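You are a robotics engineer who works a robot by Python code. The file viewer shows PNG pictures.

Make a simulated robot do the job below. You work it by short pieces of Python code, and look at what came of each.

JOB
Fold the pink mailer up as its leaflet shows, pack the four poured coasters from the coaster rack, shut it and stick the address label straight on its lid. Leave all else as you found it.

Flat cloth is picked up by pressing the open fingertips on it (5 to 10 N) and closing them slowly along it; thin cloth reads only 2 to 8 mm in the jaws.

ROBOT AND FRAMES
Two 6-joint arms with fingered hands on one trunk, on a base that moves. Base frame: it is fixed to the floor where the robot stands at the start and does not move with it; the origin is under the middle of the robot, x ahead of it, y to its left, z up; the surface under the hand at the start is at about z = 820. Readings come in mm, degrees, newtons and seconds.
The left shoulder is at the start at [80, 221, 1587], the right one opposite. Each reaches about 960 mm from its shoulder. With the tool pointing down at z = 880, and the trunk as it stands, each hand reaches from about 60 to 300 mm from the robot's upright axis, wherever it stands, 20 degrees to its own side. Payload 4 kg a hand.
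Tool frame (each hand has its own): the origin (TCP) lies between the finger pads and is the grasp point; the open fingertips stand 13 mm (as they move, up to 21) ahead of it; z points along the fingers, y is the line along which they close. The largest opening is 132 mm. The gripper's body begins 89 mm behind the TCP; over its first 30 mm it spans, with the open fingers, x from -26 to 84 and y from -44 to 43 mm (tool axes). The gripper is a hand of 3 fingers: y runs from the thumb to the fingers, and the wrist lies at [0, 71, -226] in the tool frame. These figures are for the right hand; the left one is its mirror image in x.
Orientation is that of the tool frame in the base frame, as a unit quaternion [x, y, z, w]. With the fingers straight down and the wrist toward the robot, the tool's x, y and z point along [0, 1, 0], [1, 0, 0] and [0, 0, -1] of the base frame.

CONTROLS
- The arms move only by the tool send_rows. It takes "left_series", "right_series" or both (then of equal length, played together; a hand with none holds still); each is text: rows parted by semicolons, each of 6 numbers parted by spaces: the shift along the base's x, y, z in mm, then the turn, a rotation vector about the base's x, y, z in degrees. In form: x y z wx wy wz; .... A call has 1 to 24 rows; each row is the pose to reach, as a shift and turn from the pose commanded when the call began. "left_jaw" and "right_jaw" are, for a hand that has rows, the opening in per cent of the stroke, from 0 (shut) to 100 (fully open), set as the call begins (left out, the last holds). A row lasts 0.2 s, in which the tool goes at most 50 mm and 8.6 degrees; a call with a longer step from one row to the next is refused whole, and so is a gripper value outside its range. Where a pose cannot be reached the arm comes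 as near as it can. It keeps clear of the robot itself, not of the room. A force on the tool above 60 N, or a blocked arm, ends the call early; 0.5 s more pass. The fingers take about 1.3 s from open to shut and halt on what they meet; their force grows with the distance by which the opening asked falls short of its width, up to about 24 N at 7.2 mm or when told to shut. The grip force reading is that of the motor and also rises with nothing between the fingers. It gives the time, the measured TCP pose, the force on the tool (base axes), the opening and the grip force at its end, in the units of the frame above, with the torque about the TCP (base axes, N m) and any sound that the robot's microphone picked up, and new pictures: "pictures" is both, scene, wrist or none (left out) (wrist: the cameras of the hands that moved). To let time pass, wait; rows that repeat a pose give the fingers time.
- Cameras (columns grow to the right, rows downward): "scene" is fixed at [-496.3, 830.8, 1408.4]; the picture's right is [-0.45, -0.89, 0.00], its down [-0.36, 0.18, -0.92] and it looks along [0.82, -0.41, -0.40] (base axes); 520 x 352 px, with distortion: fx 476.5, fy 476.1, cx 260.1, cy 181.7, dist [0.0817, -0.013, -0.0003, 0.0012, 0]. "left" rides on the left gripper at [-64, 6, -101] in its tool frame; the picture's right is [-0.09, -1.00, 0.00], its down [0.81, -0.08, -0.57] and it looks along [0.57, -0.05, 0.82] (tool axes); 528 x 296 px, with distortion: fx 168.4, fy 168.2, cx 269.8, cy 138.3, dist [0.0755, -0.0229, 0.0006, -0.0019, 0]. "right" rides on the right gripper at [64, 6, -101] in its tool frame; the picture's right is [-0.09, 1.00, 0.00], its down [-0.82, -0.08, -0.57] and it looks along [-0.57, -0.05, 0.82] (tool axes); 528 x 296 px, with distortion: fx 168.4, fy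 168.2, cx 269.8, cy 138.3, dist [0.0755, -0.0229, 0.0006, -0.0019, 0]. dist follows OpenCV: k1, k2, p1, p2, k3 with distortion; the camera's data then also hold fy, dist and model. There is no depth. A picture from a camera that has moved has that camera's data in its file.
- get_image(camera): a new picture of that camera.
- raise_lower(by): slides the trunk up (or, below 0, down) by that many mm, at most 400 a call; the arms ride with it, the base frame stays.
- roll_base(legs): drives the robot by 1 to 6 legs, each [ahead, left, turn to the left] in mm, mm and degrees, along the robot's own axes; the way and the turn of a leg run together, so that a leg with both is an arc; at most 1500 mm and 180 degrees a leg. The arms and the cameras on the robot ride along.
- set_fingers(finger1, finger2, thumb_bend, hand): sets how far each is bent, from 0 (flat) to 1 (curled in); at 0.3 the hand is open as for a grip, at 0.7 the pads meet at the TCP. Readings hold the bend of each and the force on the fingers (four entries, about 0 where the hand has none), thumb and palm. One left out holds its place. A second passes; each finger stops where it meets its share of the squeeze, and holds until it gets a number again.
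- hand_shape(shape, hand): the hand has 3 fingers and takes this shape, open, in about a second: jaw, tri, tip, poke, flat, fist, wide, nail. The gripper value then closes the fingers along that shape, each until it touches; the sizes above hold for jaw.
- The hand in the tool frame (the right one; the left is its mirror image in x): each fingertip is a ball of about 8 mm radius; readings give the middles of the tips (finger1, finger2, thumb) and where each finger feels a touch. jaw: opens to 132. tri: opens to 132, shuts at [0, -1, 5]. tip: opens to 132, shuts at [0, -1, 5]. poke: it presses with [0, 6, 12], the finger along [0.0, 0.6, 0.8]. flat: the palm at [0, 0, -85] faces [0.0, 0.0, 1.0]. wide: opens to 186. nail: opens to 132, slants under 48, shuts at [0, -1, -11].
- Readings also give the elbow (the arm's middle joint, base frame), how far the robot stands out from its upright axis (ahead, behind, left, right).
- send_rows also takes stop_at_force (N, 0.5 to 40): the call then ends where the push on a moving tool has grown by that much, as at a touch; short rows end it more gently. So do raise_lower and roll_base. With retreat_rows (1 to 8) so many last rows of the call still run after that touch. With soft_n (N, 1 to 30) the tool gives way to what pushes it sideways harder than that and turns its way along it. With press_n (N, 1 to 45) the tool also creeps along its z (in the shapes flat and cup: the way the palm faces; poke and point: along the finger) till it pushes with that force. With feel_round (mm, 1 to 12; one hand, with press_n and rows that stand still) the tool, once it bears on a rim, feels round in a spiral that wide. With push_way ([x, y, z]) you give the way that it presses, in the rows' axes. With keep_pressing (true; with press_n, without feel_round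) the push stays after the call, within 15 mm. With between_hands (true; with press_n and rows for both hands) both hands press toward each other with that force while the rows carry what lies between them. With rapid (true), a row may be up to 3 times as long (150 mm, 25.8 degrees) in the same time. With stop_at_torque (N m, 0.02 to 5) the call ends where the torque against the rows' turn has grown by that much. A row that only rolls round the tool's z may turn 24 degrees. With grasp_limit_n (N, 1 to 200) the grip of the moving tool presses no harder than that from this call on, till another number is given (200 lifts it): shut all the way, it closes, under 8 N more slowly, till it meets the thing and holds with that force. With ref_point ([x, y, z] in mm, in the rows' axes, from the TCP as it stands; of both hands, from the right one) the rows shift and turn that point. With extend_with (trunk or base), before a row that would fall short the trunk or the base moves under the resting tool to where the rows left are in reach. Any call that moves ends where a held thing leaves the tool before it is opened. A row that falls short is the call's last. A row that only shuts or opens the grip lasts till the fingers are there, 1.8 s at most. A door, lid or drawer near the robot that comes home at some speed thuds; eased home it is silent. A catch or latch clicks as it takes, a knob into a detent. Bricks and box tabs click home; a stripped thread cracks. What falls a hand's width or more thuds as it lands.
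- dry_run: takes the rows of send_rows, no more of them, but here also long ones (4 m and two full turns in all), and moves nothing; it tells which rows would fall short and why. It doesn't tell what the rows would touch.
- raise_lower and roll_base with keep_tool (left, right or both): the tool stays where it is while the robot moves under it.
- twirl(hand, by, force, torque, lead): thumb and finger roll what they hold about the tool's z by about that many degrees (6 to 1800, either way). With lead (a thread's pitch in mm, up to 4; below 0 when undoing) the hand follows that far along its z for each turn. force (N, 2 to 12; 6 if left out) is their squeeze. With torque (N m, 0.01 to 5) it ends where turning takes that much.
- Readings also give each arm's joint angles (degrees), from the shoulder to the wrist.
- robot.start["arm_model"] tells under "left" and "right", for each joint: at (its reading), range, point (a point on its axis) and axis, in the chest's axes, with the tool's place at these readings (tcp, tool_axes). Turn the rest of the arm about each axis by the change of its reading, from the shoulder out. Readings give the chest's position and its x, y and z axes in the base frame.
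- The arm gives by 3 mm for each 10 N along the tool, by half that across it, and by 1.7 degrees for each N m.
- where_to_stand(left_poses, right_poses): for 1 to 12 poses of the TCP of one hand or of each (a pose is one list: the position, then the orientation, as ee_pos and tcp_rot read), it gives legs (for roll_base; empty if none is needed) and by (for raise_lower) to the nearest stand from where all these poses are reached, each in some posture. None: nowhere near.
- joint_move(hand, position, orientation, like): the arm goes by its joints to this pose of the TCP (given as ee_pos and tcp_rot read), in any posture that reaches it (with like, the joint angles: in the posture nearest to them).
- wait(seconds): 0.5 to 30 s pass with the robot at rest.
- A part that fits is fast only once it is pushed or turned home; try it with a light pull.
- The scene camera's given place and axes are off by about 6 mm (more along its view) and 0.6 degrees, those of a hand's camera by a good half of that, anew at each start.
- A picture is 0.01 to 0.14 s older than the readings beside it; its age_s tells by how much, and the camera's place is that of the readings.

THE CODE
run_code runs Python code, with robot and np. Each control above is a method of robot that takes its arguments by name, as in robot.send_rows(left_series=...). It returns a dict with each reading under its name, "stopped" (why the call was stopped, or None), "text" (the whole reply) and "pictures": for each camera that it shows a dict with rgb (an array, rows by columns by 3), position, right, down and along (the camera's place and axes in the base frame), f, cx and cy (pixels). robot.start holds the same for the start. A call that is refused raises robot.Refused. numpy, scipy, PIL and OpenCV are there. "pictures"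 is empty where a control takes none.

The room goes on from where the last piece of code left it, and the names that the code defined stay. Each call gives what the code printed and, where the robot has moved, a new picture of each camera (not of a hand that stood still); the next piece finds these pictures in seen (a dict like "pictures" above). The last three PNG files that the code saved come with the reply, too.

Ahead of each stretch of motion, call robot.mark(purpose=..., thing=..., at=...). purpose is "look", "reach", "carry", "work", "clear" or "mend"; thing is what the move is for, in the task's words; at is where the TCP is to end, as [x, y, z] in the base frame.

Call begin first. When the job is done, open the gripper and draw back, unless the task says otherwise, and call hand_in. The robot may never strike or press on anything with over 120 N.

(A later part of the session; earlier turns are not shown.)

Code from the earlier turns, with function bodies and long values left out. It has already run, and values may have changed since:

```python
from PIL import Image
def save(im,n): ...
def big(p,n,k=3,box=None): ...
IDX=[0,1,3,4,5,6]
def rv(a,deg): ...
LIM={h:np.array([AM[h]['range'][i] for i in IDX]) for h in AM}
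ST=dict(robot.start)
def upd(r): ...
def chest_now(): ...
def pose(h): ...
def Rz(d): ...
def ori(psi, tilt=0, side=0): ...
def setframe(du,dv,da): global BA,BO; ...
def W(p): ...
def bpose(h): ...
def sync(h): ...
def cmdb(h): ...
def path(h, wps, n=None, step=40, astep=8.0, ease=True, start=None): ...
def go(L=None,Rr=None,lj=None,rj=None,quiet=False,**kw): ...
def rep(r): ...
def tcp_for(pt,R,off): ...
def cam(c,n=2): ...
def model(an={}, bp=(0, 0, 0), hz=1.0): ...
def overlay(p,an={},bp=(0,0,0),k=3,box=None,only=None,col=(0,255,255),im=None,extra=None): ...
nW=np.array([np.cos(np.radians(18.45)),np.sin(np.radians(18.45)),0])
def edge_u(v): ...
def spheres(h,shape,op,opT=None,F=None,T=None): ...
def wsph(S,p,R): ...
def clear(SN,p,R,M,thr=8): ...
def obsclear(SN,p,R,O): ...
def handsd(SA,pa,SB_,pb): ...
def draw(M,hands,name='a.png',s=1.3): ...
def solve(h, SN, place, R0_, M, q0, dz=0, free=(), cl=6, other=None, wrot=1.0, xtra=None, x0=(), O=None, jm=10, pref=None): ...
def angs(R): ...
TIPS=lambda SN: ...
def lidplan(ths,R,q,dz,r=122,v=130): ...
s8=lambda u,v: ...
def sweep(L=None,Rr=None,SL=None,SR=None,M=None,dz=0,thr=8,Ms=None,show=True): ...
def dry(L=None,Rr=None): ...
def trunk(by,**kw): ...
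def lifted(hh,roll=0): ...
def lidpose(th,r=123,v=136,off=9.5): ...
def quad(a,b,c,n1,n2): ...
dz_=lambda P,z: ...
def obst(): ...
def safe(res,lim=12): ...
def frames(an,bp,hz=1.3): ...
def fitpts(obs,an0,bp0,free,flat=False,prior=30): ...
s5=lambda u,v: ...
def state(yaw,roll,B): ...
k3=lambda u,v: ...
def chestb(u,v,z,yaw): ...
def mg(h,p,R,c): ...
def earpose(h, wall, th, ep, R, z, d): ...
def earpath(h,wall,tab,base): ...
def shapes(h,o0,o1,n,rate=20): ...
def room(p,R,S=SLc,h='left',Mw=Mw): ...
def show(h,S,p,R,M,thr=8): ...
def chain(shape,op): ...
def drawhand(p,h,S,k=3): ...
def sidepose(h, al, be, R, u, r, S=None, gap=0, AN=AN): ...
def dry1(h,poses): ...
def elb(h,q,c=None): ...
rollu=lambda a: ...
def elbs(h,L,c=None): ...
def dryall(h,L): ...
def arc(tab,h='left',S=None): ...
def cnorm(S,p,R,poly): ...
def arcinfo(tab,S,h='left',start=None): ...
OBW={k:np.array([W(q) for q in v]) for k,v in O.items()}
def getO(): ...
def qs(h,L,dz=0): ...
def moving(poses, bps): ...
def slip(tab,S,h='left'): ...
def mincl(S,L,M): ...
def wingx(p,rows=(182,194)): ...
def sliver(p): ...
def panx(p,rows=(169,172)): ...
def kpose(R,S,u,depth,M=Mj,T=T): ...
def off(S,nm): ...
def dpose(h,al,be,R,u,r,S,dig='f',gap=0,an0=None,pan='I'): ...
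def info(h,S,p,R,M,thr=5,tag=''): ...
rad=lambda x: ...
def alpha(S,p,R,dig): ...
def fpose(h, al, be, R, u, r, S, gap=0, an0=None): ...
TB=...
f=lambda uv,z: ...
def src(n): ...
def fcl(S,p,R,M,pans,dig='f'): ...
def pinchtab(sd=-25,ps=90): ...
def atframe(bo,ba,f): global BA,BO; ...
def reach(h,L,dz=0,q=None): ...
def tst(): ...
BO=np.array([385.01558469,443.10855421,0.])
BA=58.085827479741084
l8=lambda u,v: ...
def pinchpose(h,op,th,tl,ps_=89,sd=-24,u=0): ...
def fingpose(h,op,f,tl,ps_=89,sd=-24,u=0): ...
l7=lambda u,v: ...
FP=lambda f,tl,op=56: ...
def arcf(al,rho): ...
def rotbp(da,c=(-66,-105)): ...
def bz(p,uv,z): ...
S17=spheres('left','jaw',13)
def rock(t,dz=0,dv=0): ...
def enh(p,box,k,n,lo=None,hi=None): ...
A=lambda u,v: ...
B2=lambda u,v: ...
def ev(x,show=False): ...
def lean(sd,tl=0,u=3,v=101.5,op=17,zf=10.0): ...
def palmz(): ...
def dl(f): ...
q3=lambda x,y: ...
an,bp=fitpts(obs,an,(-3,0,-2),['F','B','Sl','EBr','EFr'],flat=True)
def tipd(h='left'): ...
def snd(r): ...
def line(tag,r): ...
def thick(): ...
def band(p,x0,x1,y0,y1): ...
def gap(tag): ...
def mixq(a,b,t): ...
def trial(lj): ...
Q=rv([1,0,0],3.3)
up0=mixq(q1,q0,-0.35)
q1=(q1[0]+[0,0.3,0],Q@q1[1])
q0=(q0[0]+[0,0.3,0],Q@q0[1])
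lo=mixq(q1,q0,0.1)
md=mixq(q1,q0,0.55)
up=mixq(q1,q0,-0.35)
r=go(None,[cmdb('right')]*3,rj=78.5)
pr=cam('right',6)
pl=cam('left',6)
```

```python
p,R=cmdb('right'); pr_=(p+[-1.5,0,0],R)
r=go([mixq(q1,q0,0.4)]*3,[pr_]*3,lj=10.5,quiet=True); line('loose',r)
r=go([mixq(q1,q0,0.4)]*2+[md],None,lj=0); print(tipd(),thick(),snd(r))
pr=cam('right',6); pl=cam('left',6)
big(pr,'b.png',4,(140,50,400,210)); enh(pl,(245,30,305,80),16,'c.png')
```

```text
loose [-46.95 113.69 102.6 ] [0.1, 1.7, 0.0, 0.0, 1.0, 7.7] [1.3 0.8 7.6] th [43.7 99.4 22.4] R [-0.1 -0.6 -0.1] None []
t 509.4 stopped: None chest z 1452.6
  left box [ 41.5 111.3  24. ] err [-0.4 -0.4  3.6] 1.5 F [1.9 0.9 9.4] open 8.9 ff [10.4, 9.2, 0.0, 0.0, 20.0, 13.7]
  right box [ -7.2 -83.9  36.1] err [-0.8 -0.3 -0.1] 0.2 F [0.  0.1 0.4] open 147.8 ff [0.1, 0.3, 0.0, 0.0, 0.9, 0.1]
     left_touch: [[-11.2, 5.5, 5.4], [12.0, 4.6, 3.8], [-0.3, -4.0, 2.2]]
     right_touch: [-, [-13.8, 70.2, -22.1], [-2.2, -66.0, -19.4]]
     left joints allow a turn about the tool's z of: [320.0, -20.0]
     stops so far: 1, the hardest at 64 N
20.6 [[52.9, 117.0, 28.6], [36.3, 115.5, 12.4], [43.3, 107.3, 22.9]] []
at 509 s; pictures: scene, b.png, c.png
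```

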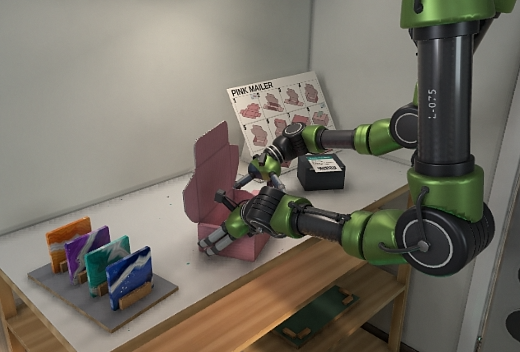

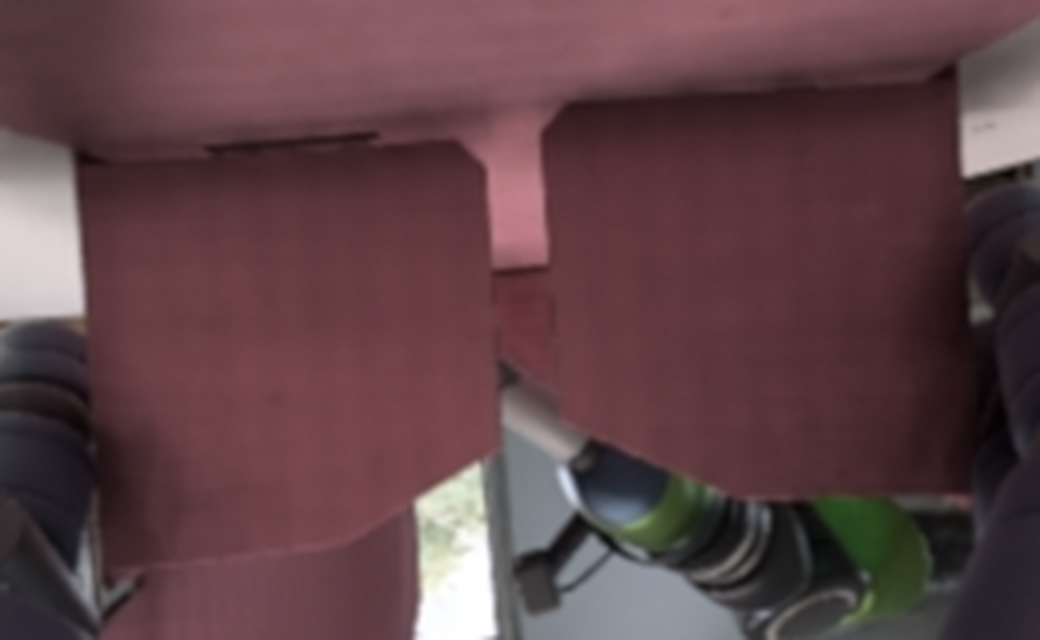

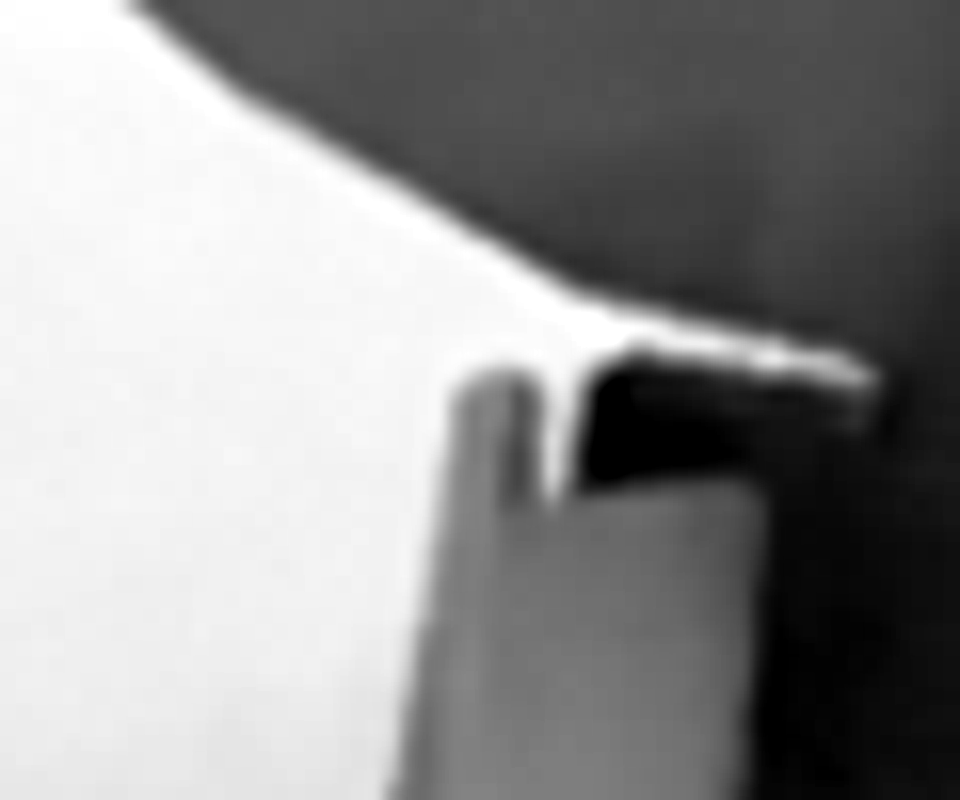

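```python
ps=cam('scene',3)
big(pl,'a.png',3); big(pr,'b.png',3); big(ps,'c.png',6,(160,110,300,270))
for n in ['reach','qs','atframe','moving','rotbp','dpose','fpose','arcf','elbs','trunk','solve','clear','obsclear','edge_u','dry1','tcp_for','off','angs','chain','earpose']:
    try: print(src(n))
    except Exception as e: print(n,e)
print({k:(len(v),np.round(v.min(0)),np.round(v.max(0))) for k,v in OBW.items()}); print(LIM['right'],IDX)
```

```text
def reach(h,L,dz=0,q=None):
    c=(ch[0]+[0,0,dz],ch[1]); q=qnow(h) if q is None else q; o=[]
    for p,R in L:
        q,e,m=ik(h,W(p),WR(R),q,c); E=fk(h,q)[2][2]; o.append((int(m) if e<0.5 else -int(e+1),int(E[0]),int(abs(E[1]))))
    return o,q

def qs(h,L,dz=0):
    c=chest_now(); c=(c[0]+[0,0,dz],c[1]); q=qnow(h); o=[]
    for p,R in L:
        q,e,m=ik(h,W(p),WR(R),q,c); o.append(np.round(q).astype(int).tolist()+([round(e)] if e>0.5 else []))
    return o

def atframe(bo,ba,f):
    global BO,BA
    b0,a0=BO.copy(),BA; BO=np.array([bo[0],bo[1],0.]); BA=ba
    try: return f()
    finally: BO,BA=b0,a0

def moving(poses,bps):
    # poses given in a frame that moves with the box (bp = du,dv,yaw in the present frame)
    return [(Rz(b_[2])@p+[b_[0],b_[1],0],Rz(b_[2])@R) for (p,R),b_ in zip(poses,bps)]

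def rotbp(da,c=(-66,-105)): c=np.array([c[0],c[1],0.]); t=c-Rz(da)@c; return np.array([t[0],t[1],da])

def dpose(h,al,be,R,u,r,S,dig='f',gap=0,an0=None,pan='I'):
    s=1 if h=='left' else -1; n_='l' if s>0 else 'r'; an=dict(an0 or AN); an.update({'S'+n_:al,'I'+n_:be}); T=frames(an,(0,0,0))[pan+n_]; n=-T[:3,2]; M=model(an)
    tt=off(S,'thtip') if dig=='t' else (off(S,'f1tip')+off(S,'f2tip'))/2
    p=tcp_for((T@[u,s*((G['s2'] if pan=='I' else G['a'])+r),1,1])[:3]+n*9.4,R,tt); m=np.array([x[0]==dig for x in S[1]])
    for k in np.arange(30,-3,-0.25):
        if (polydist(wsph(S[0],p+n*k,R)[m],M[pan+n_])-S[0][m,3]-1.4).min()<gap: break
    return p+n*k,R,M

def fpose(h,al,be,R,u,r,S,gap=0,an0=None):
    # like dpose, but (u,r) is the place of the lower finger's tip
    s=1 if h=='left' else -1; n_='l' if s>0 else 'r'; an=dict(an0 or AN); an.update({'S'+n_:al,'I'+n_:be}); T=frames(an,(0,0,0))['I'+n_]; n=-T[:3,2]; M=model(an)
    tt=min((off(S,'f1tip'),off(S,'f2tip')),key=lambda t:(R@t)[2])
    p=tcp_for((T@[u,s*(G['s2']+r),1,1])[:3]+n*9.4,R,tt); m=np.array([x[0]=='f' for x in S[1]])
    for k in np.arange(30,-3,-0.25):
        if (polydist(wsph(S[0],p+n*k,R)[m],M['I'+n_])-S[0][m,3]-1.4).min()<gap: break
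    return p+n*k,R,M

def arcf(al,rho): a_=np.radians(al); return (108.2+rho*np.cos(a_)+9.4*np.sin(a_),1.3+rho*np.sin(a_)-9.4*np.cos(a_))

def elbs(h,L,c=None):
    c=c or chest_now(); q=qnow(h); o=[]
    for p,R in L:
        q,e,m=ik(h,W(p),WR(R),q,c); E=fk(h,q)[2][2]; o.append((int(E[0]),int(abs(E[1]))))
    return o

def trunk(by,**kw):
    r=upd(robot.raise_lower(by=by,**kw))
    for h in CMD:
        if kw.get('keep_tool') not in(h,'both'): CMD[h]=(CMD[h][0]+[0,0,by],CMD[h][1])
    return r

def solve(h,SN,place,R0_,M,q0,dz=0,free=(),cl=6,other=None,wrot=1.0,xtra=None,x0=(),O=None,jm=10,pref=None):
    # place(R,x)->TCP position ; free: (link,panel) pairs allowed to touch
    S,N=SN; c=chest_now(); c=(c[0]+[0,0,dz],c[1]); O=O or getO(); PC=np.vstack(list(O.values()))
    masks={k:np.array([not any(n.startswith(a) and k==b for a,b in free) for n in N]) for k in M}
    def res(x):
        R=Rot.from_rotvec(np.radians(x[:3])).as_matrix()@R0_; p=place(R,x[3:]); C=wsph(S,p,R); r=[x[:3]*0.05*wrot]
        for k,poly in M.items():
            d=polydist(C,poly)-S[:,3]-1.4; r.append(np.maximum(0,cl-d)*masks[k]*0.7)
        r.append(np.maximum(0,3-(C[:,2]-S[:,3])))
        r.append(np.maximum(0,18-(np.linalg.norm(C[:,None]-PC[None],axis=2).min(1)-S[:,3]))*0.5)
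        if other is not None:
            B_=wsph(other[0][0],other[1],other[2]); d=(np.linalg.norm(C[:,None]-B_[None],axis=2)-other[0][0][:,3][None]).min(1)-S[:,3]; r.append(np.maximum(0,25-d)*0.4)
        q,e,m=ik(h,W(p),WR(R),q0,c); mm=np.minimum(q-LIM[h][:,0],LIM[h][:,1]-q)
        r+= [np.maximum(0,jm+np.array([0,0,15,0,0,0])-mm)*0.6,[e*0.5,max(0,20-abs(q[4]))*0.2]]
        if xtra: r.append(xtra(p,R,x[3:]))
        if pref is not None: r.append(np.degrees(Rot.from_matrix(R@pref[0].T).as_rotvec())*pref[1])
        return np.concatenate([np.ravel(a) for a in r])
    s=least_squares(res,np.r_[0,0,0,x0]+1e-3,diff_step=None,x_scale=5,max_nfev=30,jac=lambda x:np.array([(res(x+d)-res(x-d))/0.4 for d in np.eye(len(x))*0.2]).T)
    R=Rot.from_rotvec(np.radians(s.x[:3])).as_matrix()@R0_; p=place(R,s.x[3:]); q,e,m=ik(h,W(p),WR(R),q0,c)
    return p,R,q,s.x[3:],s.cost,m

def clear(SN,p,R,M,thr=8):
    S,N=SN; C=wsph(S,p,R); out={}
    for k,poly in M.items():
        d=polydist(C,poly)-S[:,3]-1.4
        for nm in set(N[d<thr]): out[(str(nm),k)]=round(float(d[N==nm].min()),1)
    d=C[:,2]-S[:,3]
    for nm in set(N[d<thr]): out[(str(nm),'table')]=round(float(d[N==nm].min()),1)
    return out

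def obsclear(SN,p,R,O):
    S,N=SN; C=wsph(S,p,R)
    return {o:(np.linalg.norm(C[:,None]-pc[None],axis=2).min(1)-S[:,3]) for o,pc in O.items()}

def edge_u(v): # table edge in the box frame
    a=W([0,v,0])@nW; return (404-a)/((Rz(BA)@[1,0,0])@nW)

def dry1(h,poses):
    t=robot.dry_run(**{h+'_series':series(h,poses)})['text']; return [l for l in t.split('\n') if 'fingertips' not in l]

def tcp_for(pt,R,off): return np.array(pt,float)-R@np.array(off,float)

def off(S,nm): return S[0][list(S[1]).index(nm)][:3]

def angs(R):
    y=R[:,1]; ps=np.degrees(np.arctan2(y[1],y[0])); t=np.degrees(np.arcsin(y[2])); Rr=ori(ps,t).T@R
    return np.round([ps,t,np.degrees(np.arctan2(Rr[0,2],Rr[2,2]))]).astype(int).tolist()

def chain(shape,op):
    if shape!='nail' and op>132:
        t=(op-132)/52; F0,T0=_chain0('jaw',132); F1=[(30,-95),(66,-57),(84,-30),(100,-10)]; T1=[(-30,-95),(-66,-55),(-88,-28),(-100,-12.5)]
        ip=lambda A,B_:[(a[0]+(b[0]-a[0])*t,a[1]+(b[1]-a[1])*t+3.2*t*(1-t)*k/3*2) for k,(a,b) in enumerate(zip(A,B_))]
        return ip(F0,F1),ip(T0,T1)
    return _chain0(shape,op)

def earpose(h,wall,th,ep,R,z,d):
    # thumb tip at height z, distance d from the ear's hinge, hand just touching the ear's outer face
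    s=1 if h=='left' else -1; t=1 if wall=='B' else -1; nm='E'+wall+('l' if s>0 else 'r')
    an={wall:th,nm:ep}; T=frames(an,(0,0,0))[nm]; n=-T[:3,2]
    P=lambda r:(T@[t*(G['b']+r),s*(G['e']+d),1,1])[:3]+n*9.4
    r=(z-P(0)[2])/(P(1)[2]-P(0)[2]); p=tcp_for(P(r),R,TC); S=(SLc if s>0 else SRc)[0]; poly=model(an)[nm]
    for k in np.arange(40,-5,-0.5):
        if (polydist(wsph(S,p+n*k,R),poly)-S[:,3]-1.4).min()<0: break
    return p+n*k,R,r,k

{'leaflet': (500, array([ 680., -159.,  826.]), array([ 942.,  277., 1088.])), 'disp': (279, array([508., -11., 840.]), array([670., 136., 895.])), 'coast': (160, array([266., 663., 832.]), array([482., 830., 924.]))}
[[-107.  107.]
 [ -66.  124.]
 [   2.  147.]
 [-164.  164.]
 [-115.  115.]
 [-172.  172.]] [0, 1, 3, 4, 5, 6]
at 509 s; pictures: a.png, b.png, c.png
```

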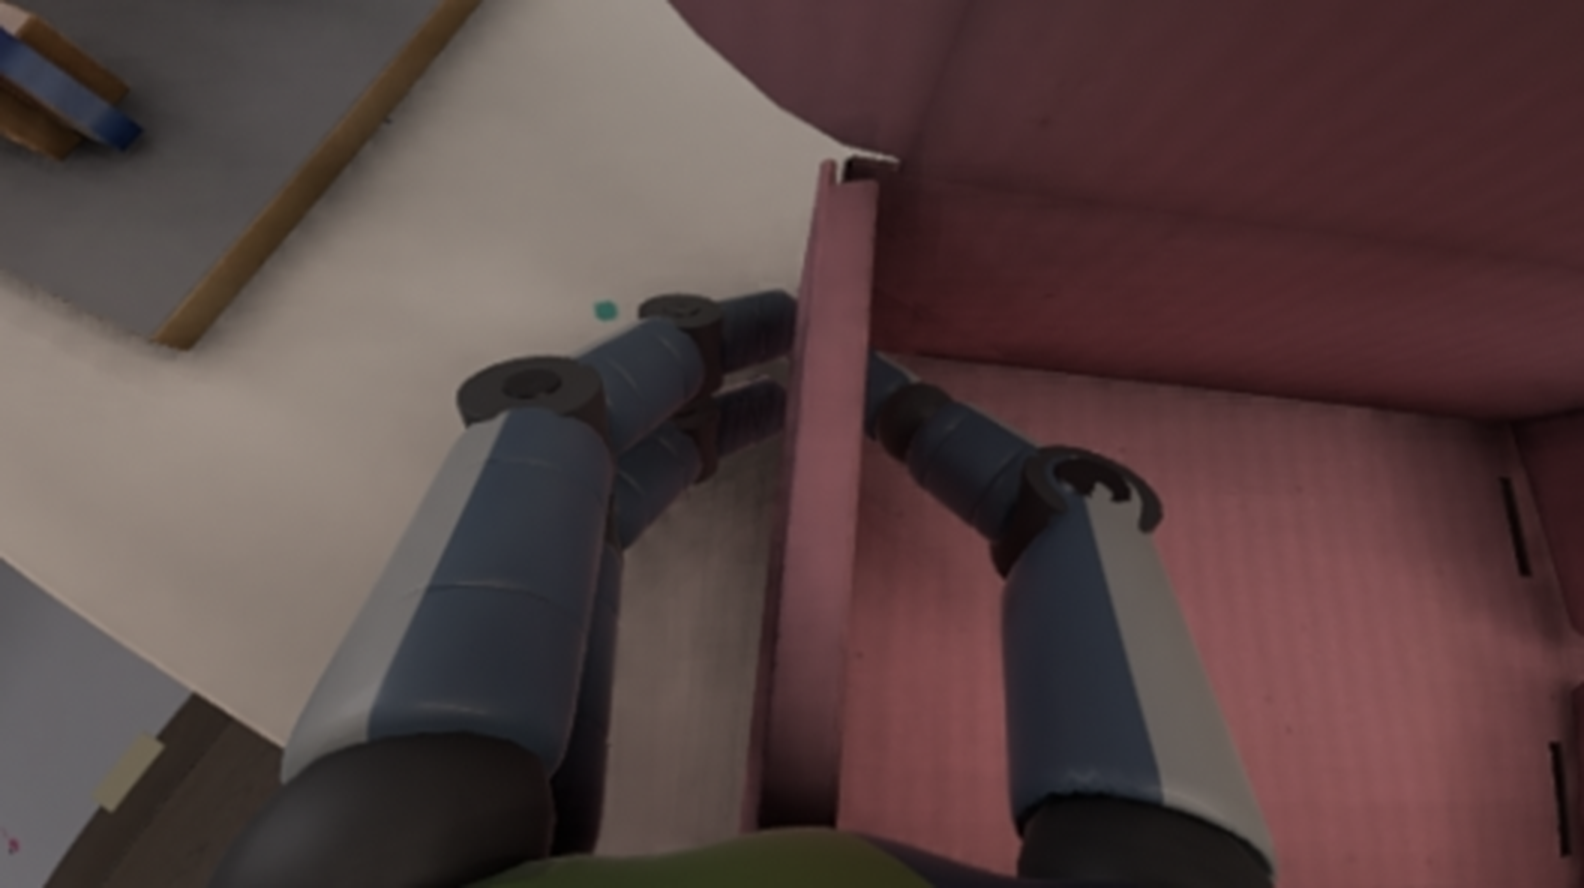

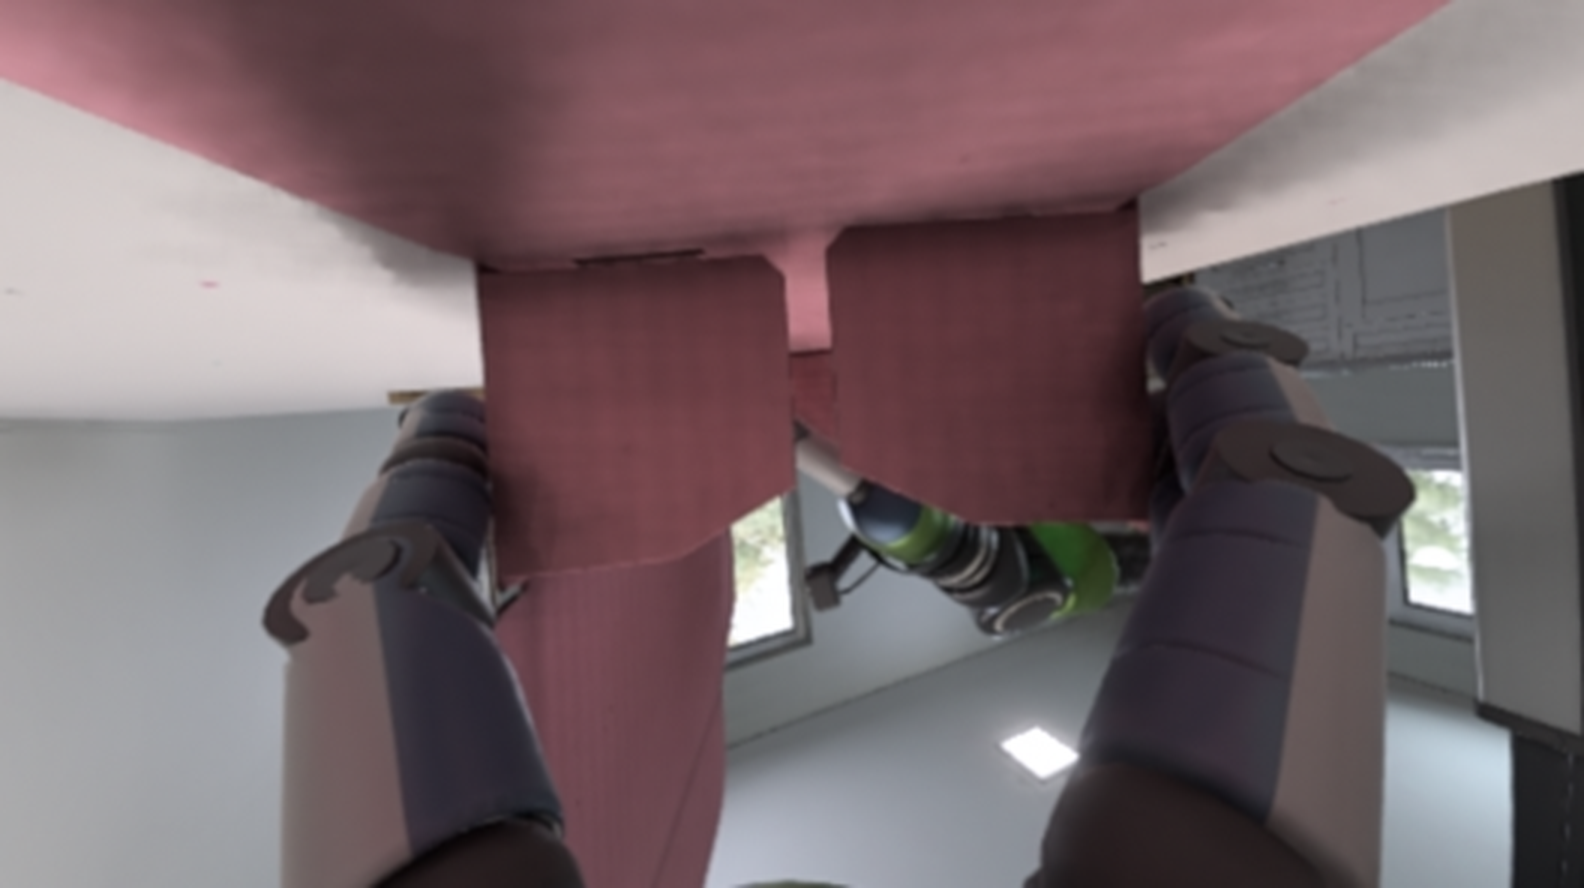

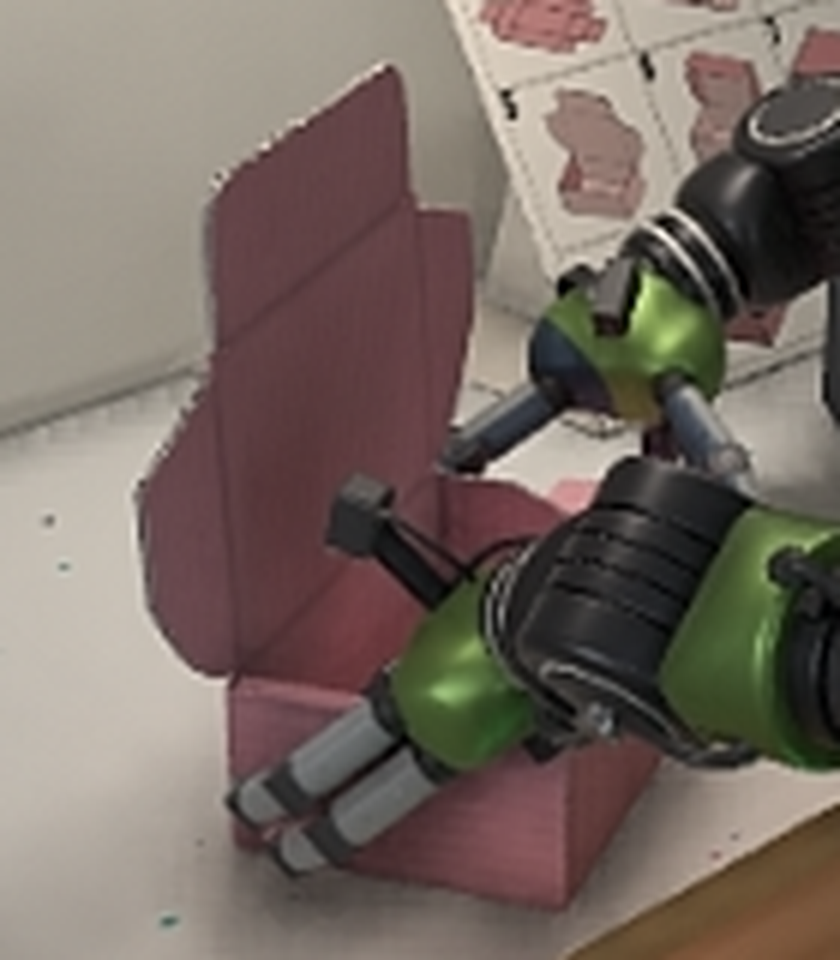

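```python
obs=[(pl,q3(1504,478),'base',45.5,-101.9),(pl,q3(1526,576),'base',21,-101.9),(pl,q3(1554,744),'base',-21,-101.9),(pl,q3(1565,855),'base',-45.5,-101.9),(pl,q3(1508,418),'base',65.3,-105),(pl,q3(829,163),'Sl',66.6,176.3),(pl,q3(852,160),'B',133.7,106.5),
(pr,q3(576,264),'base',45.5,-101.9),(pr,q3(703,252),'base',21,-101.9),(pr,q3(477,261),'base',67.6,-107),(pr,q3(1139,196),'base',-67.6,-107),(pr,q3(500,588),'B',133.7,-106),(pr,q3(1150,530),'F',-134.8,-106),
(pr,q3(794,488),'EBr',118,-166.7),(pr,q3(840,460),'EFr',-119,-166.7),
(ps,(160+565/6-.4,110+910/6-.4),'base',-67.6,109),(ps,(160+236/6-.4,110+848/6-.4),'base',67.6,109)]
an,bp=fitpts(obs,dict(an,B=89,F=92,Sl=90,Il=180),(-5,8,-1),['F','B','EBr','EFr'],flat=True)
setframe(*bp); O=getO(); print(BA,BO)
print(np.round(bpose('left')[0],1),angs(bpose('left')[1]),thick()); print(np.round(bpose('right')[0],1),angs(bpose('right')[1]))
print({k:(np.round(v.min(0)),np.round(v.max(0))) for k,v in O.items()}, [round(edge_u(v)) for v in(110,0,-110,-250)])
print(TB if 'TB' in globals() else None)
# plan view
from PIL import ImageDraw
def planview(name,polys=(),pts=()):
    im=Image.new('RGB',(1000,900),'white'); d=ImageDraw.Draw(im); f=lambda P:(900-P[1],900-P[0]*0.95)
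    for k,v in OBW.items():
        for P in v: x,y=f(P); d.ellipse((x-1,y-1,x+1,y+1),fill='gray')
    t=np.array([-nW[1],nW[0],0]); d.line([f(nW*405+t*-400),f(nW*405+t*900)],fill='brown')
    for poly,c in polys: d.line([f(P) for P in poly]+[f(poly[0])],fill=c)
    for P,c in pts: x,y=f(P); d.ellipse((x-4,y-4,x+4,y+4),fill=c)
    im.save(name)
M=model(an,(0,0,0)); planview('a.png',[([W(x) for x in poly],'magenta') for poly in M.values()],[(np.array([5.5,139.5,0]),'green'),(pose('left')[0],'blue'),(pose('right')[0],'red')])
```

```text
bp [-6.7  6.8 -1.7] {'F': 92.4, 'B': 88.7, 'EFl': 88, 'EBl': 88, 'EFr': 101.5, 'EBr': 87.2, 'L': -2, 'Sl': 90, 'Il': 180} err [3.6 1.5 2.3 5.6 3.5 0.9 3.3 5.  2.8 5.7 3.5 0.9 1.3 0.2 0.5 1.  1.5]
43.624267611663406 [427.19601222 406.14885107   0.        ]
[ 45.1 105.9  24. ] [92, -2, -48] [[56.4, 111.9, 28.6], [39.8, 110.0, 12.4], [47.1, 101.9, 22.9]]
[  2.1 -90.7  36.1] [-178, 1, -56]
{'leaflet': (array([-125., -733.,    6.]), array([ 202., -299.,  268.])), 'disp': (array([-188., -442.,   20.]), array([ -34., -275.,   75.])), 'coast': (array([ 89., 206.,  12.]), array([304., 361., 104.]))} [-92, -143, -195, -261]
[(88, 0, 100, -6, -35, 5, 46), (90, 22, 98, 0, -32, 0, 48), (90, 45, 96, 5, -30, -2, 49), (90, 68, 95, 9, -28, -3, 49), (90, 90, 94, 12, -27, -3, 49), (90, 112, 94, 14, -26, -3, 50), (90, 135, 94, 15, -26, -3, 51), (90, 152, 94, 15, -26, -3, 50), (90, 165, 94, 15, -26, -3, 48), (90, 179, 94, 15, -26, -3, 46)]
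at 509 s; pictures: a.png
```

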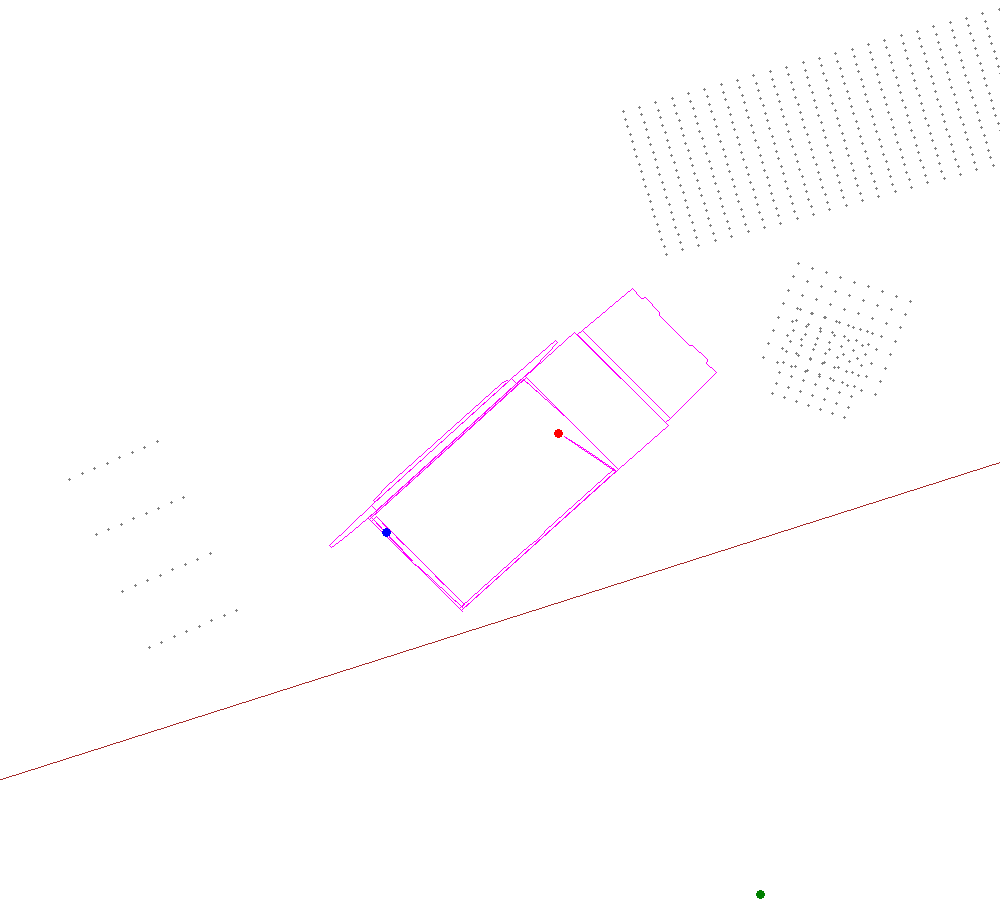

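```python
ANR={'F':92,'B':89,'L':-2,'EFl':90,'EBl':90,'EFr':92,'EBr':90,'Sl':90,'Il':180}
SJ={op:spheres('right','jaw',op) for op in (2,10,17,27,37,40,45,46,51,56)}
def mir(ps_,tl,sd): return ori(-ps_,tl,-sd)
def rpinch(op,th,tl,ps_=89,sd=-24,u=0):
    S=spheres('right','jaw',op); R=mir(ps_,tl,sd); return tcp_for(np.array([u,-th[0],th[1]]),R,off(S,'thtip')),R,S
keys=[]
for al,be,ps_,tl,sd,u,r_ in [(16,0,90,-38,-22,-5,54),(35,0,92,-32,-25,-3,52),(55,0,95,-24,-28,0,50),(75,0,98,-14,-32,3,48),(89,0,100,-8,-35,3,46),(90,22,98,-6,-32,0,45),(90,45,96,-6,-30,-2,44),(90,70,94,-6,-27,-3,42),(90,98,92,-6,-24,-3,40)]:
    p,R,M=fpose('right',al,be,mir(ps_,tl,sd),u,r_,SJ[40],an0=ANR); keys.append((p,R,SJ[40],M,(al,be)))
for op,th,tl in [(56,(46.5,67),-13),(45,(55.5,40),3),(17,(85.5,20),11)]:
    p,R,S=rpinch(op,th,tl,sd=-20); keys.append((p,R,S,model(dict(ANR,Sr=90,Ir={56:105,45:137,17:172}[op])),(op,)))
for p,R,S,M,t in keys: print(t,np.round(p),angs(R),{a+'-'+b_:v for (a,b_),v in clear(S,p,R,M,5).items()})
ch=chest_now(); pL,RL=bpose('left')
def test():
    O=getO(); o,q=reach('right',[(k[0],k[1]) for k in keys],q=np.array([10,20,70,20,-40,60.])); ol,ql=reach('left',[(pL,RL)])
    oc={}
    for p,R,S,M,t in keys:
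        for n_,d in obsclear(S,p,R,O).items(): oc[n_]=min(oc.get(n_,999),int(d.min()))
    lc=int(obsclear(S17,pL,RL,O)['coast'].min())
    return [x[0] for x in o],min(x[2] for x in o),np.round(q).astype(int).tolist(),ol,np.round(ql).astype(int).tolist(),oc,lc,round(edge_u(110)),round(edge_u(-110))
for ba,bo in [(43.6,(427,406)),(35,(420,440)),(28,(420,440)),(20,(420,440)),(20,(410,460)),(12,(425,440))]:
    print(ba,bo,atframe(bo,ba,test))
```

```text
(16, 0) [   4. -220.   45.] [-90, -38, 22] {'f1tip-Ir': 1.5, 'f23-Ir': 3.9, 'f22-Ir': 3.9, 'f13-Ir': -0.0}
(35, 0) [   6. -201.   86.] [-92, -32, 25] {'f23-Ir': 3.2, 'f22-Ir': 3.9, 'f13-Ir': 0.1, 'f2tip-Ir': 3.3, 'f1tip-Ir': -0.2}
(55, 0) [  10. -167.  118.] [-95, -24, 28] {'f23-Ir': 1.8, 'f22-Ir': 3.9, 'f13-Ir': 1.4, 'f2tip-Ir': 0.6, 'f1tip-Ir': -0.0}
(75, 0) [  14. -126.  135.] [-98, -14, 32] {'f1tip-Ir': 2.5, 'f23-Ir': 2.0, 'f2tip-Ir': -0.0, 'f13-Ir': 4.5}
(89, 0) [ 14. -95. 137.] [-100, -8, 35] {'f1tip-Ir': 4.9, 'f23-Ir': 2.3, 'f2tip-Ir': -0.2}
(90, 22) [ 11. -73. 135.] [-98, -6, 32] {'f23-Ir': 4.4, 'f2tip-Ir': -0.1}
(90, 45) [  9. -55. 126.] [-96, -6, 30] {'f2tip-Ir': -0.2}
(90, 70) [  7. -42. 110.] [-94, -6, 27] {'f2tip-Ir': -0.2}
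(90, 98) [  7. -36.  89.] [-92, -6, 24] {'f23-Ir': 4.7, 'f2tip-Ir': -0.2}
(56,) [ -1. -82.  63.] [-89, -13, 20] {'f2tip-EFr': 3.1, 'f1tip-EBr': 2.6, 'f1tip-Sr': -0.4, 'f23-Sr': 1.4, 'f2tip-Sr': -1.9, 'f13-Sr': 2.9, 'thtip-Ir': -0.8, 'th3-Ir': 4.1}
(45,) [ -1. -86.  45.] [-89, 3, 20] {'f2tip-EFr': 4.3, 'f1tip-EBr': 1.5, 'f13-EBr': 3.6, 'f23-Sr': 1.4, 'f22-Sr': 5.0, 'f12-Sr': 4.2, 'f13-Sr': 0.5, 'f2tip-Sr': -0.7, 'f1tip-Sr': -1.5, 'f12-Pr': 4.4, 'thtip-Ir': 3.0}
(17,) [  -1. -101.   27.] [-89, 11, 20] {'f1tip-EBr': 2.6, 'f1tip-Sr': -0.5, 'f23-Sr': 4.0, 'f2tip-Sr': 1.5, 'f13-Sr': 2.0, 'thtip-Ir': -0.5, 'th3-Ir': 3.3}
43.6 (427, 406) ([11, 16, 25, 36, 36, 37, 38, 40, 38, 29, 33, 36], 206, [-17, 2, 92, 30, -79, 79], [(48, 1, 233)], [-10, -17, 98, 42, -28, 72], {'leaflet': 63, 'disp': 28, 'coast': 268}, 129, -91, -195)
35 (420, 440) ([20, 27, 37, 37, 36, 37, 39, 43, 47, 40, 42, 43], 200, [-23, 3, 91, 26, -72, 93], [(52, 27, 217)], [2, -13, 95, 56, -45, 50], {'leaflet': 97, 'disp': 29, 'coast': 233}, 90, -107, -172)
28 (420, 440) ([25, 33, 39, 33, 33, 35, 37, 41, 46, 47, 46, 46], 203, [-25, 1, 94, 22, -68, 102], [(55, 48, 217)], [5, -10, 92, 59, -54, 44], {'leaflet': 124, 'disp': 22, 'coast': 231}, 92, -117, -154)
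20 (420, 440) ([33, 43, 33, 30, 32, 34, 36, 40, 44, 45, 48, 50], 206, [-28, -1, 95, 17, -65, 113], [(52, 75, 219)], [7, -6, 88, 61, -62, 38], {'leaflet': 155, 'disp': 28, 'coast': 230}, 81, -131, -137)
20 (410, 460) ([37, 42, 33, 31, 33, 36, 38, 42, 46, 46, 50, 51], 198, [-30, 1, 93, 15, -64, 116], [(49, 79, 220)], [11, -5, 87, 61, -66, 36], {'leaflet': 164, 'disp': 42, 'coast': 208}, 72, -128, -134)
12 (425, 440) ([42, 37, 29, 28, 31, 34, 36, 39, 43, 43, 47, 48], 200, [-30, -1, 96, 11, -63, 124], [(44, 108, 224)], [8, -1, 82, 62, -70, 33], {'leaflet': 182, 'disp': 49, 'coast': 232}, 54, -152, -127)
at 509 s; pictures: none, as the robot has not moved
```

```python
cR=np.array([0,109.5,0])
def rollM(M,th): Q=rv([1,0,0],-th); return {k:cR+(v-cR)@Q.T for k,v in M.items()}
def rollP(P,th): Q=rv([1,0,0],-th); return (cR+Q@(P[0]-cR),Q@P[1])
M0=model(dict(ANR,EFr=100,EBr=87)); M6=rollM(M0,6)
Rh=mir(90,-38,-20); S40=SJ[40]; SR132=spheres('right','jaw',132); SR160=spheres('right','wide',160)
def ftip(S): return (off(S,'f1tip')+off(S,'f2tip'))/2
hk_in=(tcp_for([10,-232,18.5],Rh,ftip(S40)),Rh); hk_out=(tcp_for([10,-268,19],Rh,ftip(S40)),Rh); hk_up=(tcp_for([8,-272,70],Rh,ftip(S40)),Rh)
for t,P in(('in',hk_in),('out',hk_out),('up',hk_up)): info('right',S40,*P,M6,8,t)
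A1=path('right',[((0,-125,52),ori(-176,0,-52)),((-5,-165,95),ori(-165,-8,-40))])
A2=path('right',[((-5,-215,115),ori(-128,-26,-8)),hk_up],start=A1[-1])
A3=path('right',[hk_out,hk_in],start=A2[-1],step=20)
sweep(None,A1,S17,SR160,M0); 
sweep(None,A1+A2+A3,S17,[SR160]*len(A1)+[SR132]*2+[spheres('right','jaw',90)]*2+[S40],M6)
print(len(A1),len(A2),len(A3),dryall('right',A1+A2+A3)); print(qs('right',A1+A2+A3))
Lr=[rollP(cmdb('left'),t) for t in np.linspace(1,7,7)]; print(dryall('left',Lr))
```

```text
in [8, -213, 39] [-90, -38, 20] {'th': [10, -188, 54], 'f1': [21, -235, 22], 'f2': [-1, -229, 15]} {'f23-Ir': 6.3, 'f22-Ir': 1.4, 'f12-Ir': -1.5, 'f13-Ir': 0.4, 'f1tip-Ir': 5.9, 'f2tip-table': 7.3} {'disp': 33}
out [8, -249, 40] [-90, -38, 20] {'th': [10, -224, 54], 'f1': [21, -271, 22], 'f2': [-1, -265, 16]} {'f2tip-table': 7.8} {'disp': 21}
up [6, -253, 91] [-90, -38, 20] {'th': [8, -228, 105], 'f1': [19, -275, 73], 'f2': [-3, -269, 67]} {} {}
4 rows {'r th2-Wr': (-8.2, 3), 'r thtip-Wr': (-0.0, 3), 'r th3-Wr': (-5.7, 3)}
  end q {'left': [-11, -17, 97, 43, -26, 70], 'right': [9, 12, 81, 59, -78, 148]}
19 rows {'r cam-Ir': (2.7, 0), 'r J6': (5.7, 13), 'r f21-disp': (21.2, 16), 'r f2tip-table': (7.3, 18), 'r f1tip-Ir': (5.9, 18), 'r f13-Ir': (0.4, 18), 'r palm-disp': (27.0, 17), 'r f23-Ir': (6.3, 18), 'r f22-Ir': (1.4, 18), 'r f12-Ir': (-1.5, 18)}
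  end q {'left': [-11, -17, 97, 43, -26, 70], 'right': [17, 20, 54, 75, -103, 55]}
4 10 5 every row is in reach
[[6, 12, 69, 63, -67, 156], [7, 12, 73, 61, -71, 154], [8, 12, 77, 60, -74, 151], [9, 12, 81, 59, -78, 148], [10, 12, 82, 60, -80, 141], [11, 12, 84, 62, -82, 133], [11, 12, 85, 63, -85, 126], [12, 12, 86, 65, -87, 118], [13, 11, 87, 66, -90, 111], [15, 12, 85, 68, -93, 102], [17, 13, 81, 72, -96, 93], [18, 15, 76, 74, -100, 83], [20, 18, 69, 76, -105, 73], [21, 21, 61, 77, -109, 63], [21, 22, 57, 76, -108, 59], [21, 23, 52, 74, -107, 55], [21, 25, 47, 73, -106, 52], [19, 22, 51, 74, -105, 53], [17, 20, 54, 75, -103, 55]]
every row is in reach
at 509 s; pictures: scene
```

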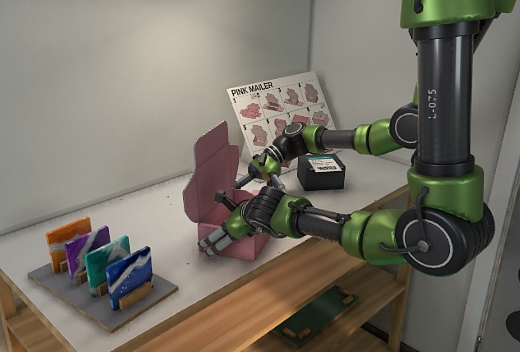

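```python
A1=path('right',[((2,-126,42),ori(-177,1,-55)),((-22,-160,58),ori(-172,-3,-50)),((-34,-188,92),ori(-160,-10,-36))],step=30)
res=sweep(None,A1,S17,SR160,M0); print(dryall('right',A1))
if min([v[0] for k,v in res.items() if k.startswith('r ') and 'J' not in k] or [9])>2:
    robot.mark(purpose='reach',thing='pink mailer: right side panel',at=list(map(float,W(hk_in[0]))))
    r=go(None,[cmdb('right')]+A1,rj=86,grasp_limit_n=200)
    r=upd(robot.hand_shape(shape='jaw',hand='right')); rep(r)
    pr=cam('right',3); save(overlay(pr,dict(ANR,EFr=100,EBr=87),(0,0,0),3),'a.png')
```

```text
6 rows {}
  end q {'left': [-11, -17, 97, 43, -26, 70], 'right': [13, 10, 85, 59, -83, 141]}
every row is in reach
t 511.6 stopped: None chest z 1453.6
  left box [ 45.1 105.9  23.9] err [-0.4 -0.4  3.5] 1.5 F [ 0.6  2.3 10.8] open 8.8 ff [10.9, 9.5, 0.0, 0.1, 20.4, 13.6]
  right box [ -35.9 -190.3   91.1] err [-1.9 -2.3 -0.9] 0.1 F [-0.9 -0.5  0. ] open 159.9 ff [0.1, 0.0, 0.0, 0.0, 0.0, 0.0]
     left_touch: [[-11.0, 4.0, 4.8], [12.0, 4.7, 4.4], [0.6, -3.8, 2.2]]
     right joints allow a turn about the tool's z of: [20.0, -60.0]
     stops so far: 1, the hardest at 64 N
t 512.5 stopped: None chest z 1453.6
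  left box [ 45.  106.1  24. ] err [-0.5 -0.2  3.6] 1.5 F [0.6 2.2 8.9] open 8.8 ff [10.6, 9.2, 0.0, 0.0, 19.7, 12.9]
  right box [ -35.9 -190.2   91.1] err [-1.9 -2.2 -0.9] 0.2 F [ 0.3 -0.3 -0.9] open 131.3 ff [0.0, 0.0, 0.1, 0.1, 0.0, 0.0]
     left_touch: [[-10.9, 4.4, 4.3], [12.0, 4.8, 3.6], [0.0, -5.3, 3.4]]
     stops so far: 1, the hardest at 64 N
at 512 s; pictures: scene, right, a.png
```

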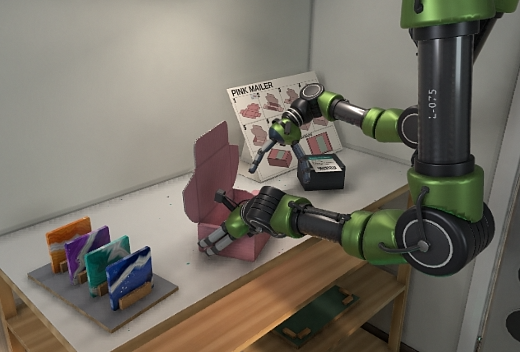

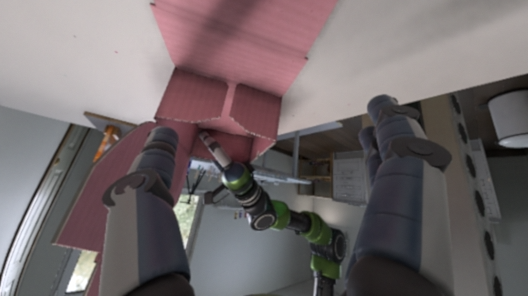

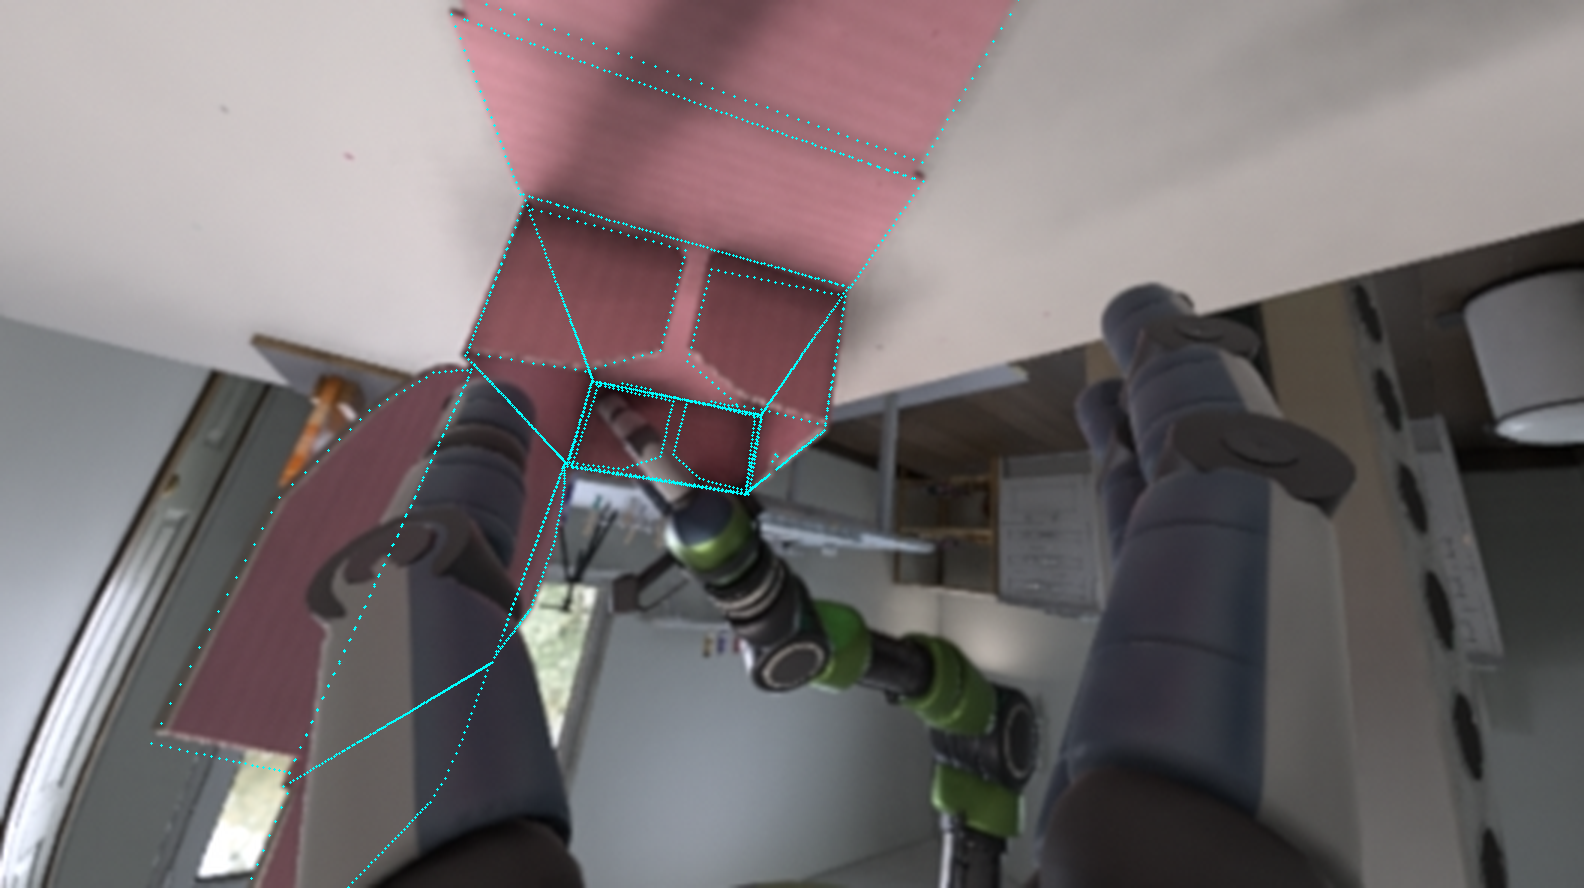

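```python
sync('right')
pr=cam('right',12); enh(pr,(185,110,270,175),12,'c.png')
Lbase=cmdb('left')
hk_in=(tcp_for([10,-236,17.5],Rh,ftip(S40)),Rh); hk_out=(tcp_for([10,-268,19],Rh,ftip(S40)),Rh); hk_up=(tcp_for([8,-272,72],Rh,ftip(S40)),Rh)
A2=path('right',[((-15,-218,112),ori(-128,-24,-8)),hk_up])
Lr=[rollP(Lbase,t) for t in np.linspace(0,7,len(A2)+1)[1:]]
M7=rollM(M0,7)
sweep(Lr,A2,S17,[SR132]*2+[spheres('right','jaw',100)]*2+[spheres('right','jaw',70)]*2+[S40],M7); print(dryall('right',A2))
r=go(Lr,A2,rj=30.5)
pr=cam('right',4); pl=cam('left',4); ps=cam('scene',3)
save(overlay(pr,k=3,extra=M7),'a.png'); save(overlay(ps,k=6,box=(160,110,340,270),extra=M7),'b.png')
```

```text
10 rows {'l thtip-base': (5.8, 0), 'l f2tip-base': (4.2, 0), 'l palm-F': (-1.7, 0), 'l f1tip-B': (7.6, 0), 'l palm-EFl': (-3.2, 6), 'l f1tip-EBl': (3.9, 0), 'l thtip-EBl': (3.9, 9), 'l f2tip-EBl': (4.8, 0), 'l f13-EBl': (7.3, 0), 'l f23-Sl': (5.1, 0), 'l f13-Sl': (4.2, 0), 'l f2tip-Sl': (1.8, 0), 'l palm-Sl': (-7.0, 9), 'l f1tip-Sl': (0.9, 0), 'l palm-Pl': (-7.5, 2), 'l f1tip-Il': (7.6, 0), 'l thtip-Il': (0.2, 9), 'l th3-Il': (2.7, 9), 'l palm-Il': (-7.5, 2), 'l f23-table': (1.3, 9), 'l f2tip-table': (-1.8, 9), 'l th3-EBl': (6.3, 9), 'l thtip-Sl': (6.9, 9), 'l f22-table': (6.9, 9), 'l th2-Il': (7.0, 9), 'r J6': (5.6, 9)}
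  end q {'left': [-7, -18, 95, 63, -27, 54], 'right': [21, 21, 62, 77, -109, 63]}
every row is in reach
t 515.2 stopped: None chest z 1452.8
  left box [ 44.8 108.1  23. ] err [-0.8 -0.7  2.4] 1.5 F [ 2.6 -0.2 11.2] open 8.9 ff [10.0, 10.5, 0.0, 0.0, 21.1, 11.1]
  right box [   7.9 -252.2   94.4] err [1.6 0.6 1.5] 0.1 F [-0.2 -0.6  0.3] open 39.3 ff [0.0, 0.0, 0.0, 0.0, 0.1, 0.0]
     left_touch: [[-10.3, 4.9, 3.8], [11.6, 5.4, 3.8], [-0.5, -4.7, 2.8]]
     left joints allow a turn about the tool's z of: [310.0, -20.0]
     right joints allow a turn about the tool's z of: [100.0, -10.0]
     stops so far: 1, the hardest at 64 N
at 515 s; pictures: scene, right, left, c.png, a.png, b.png
```

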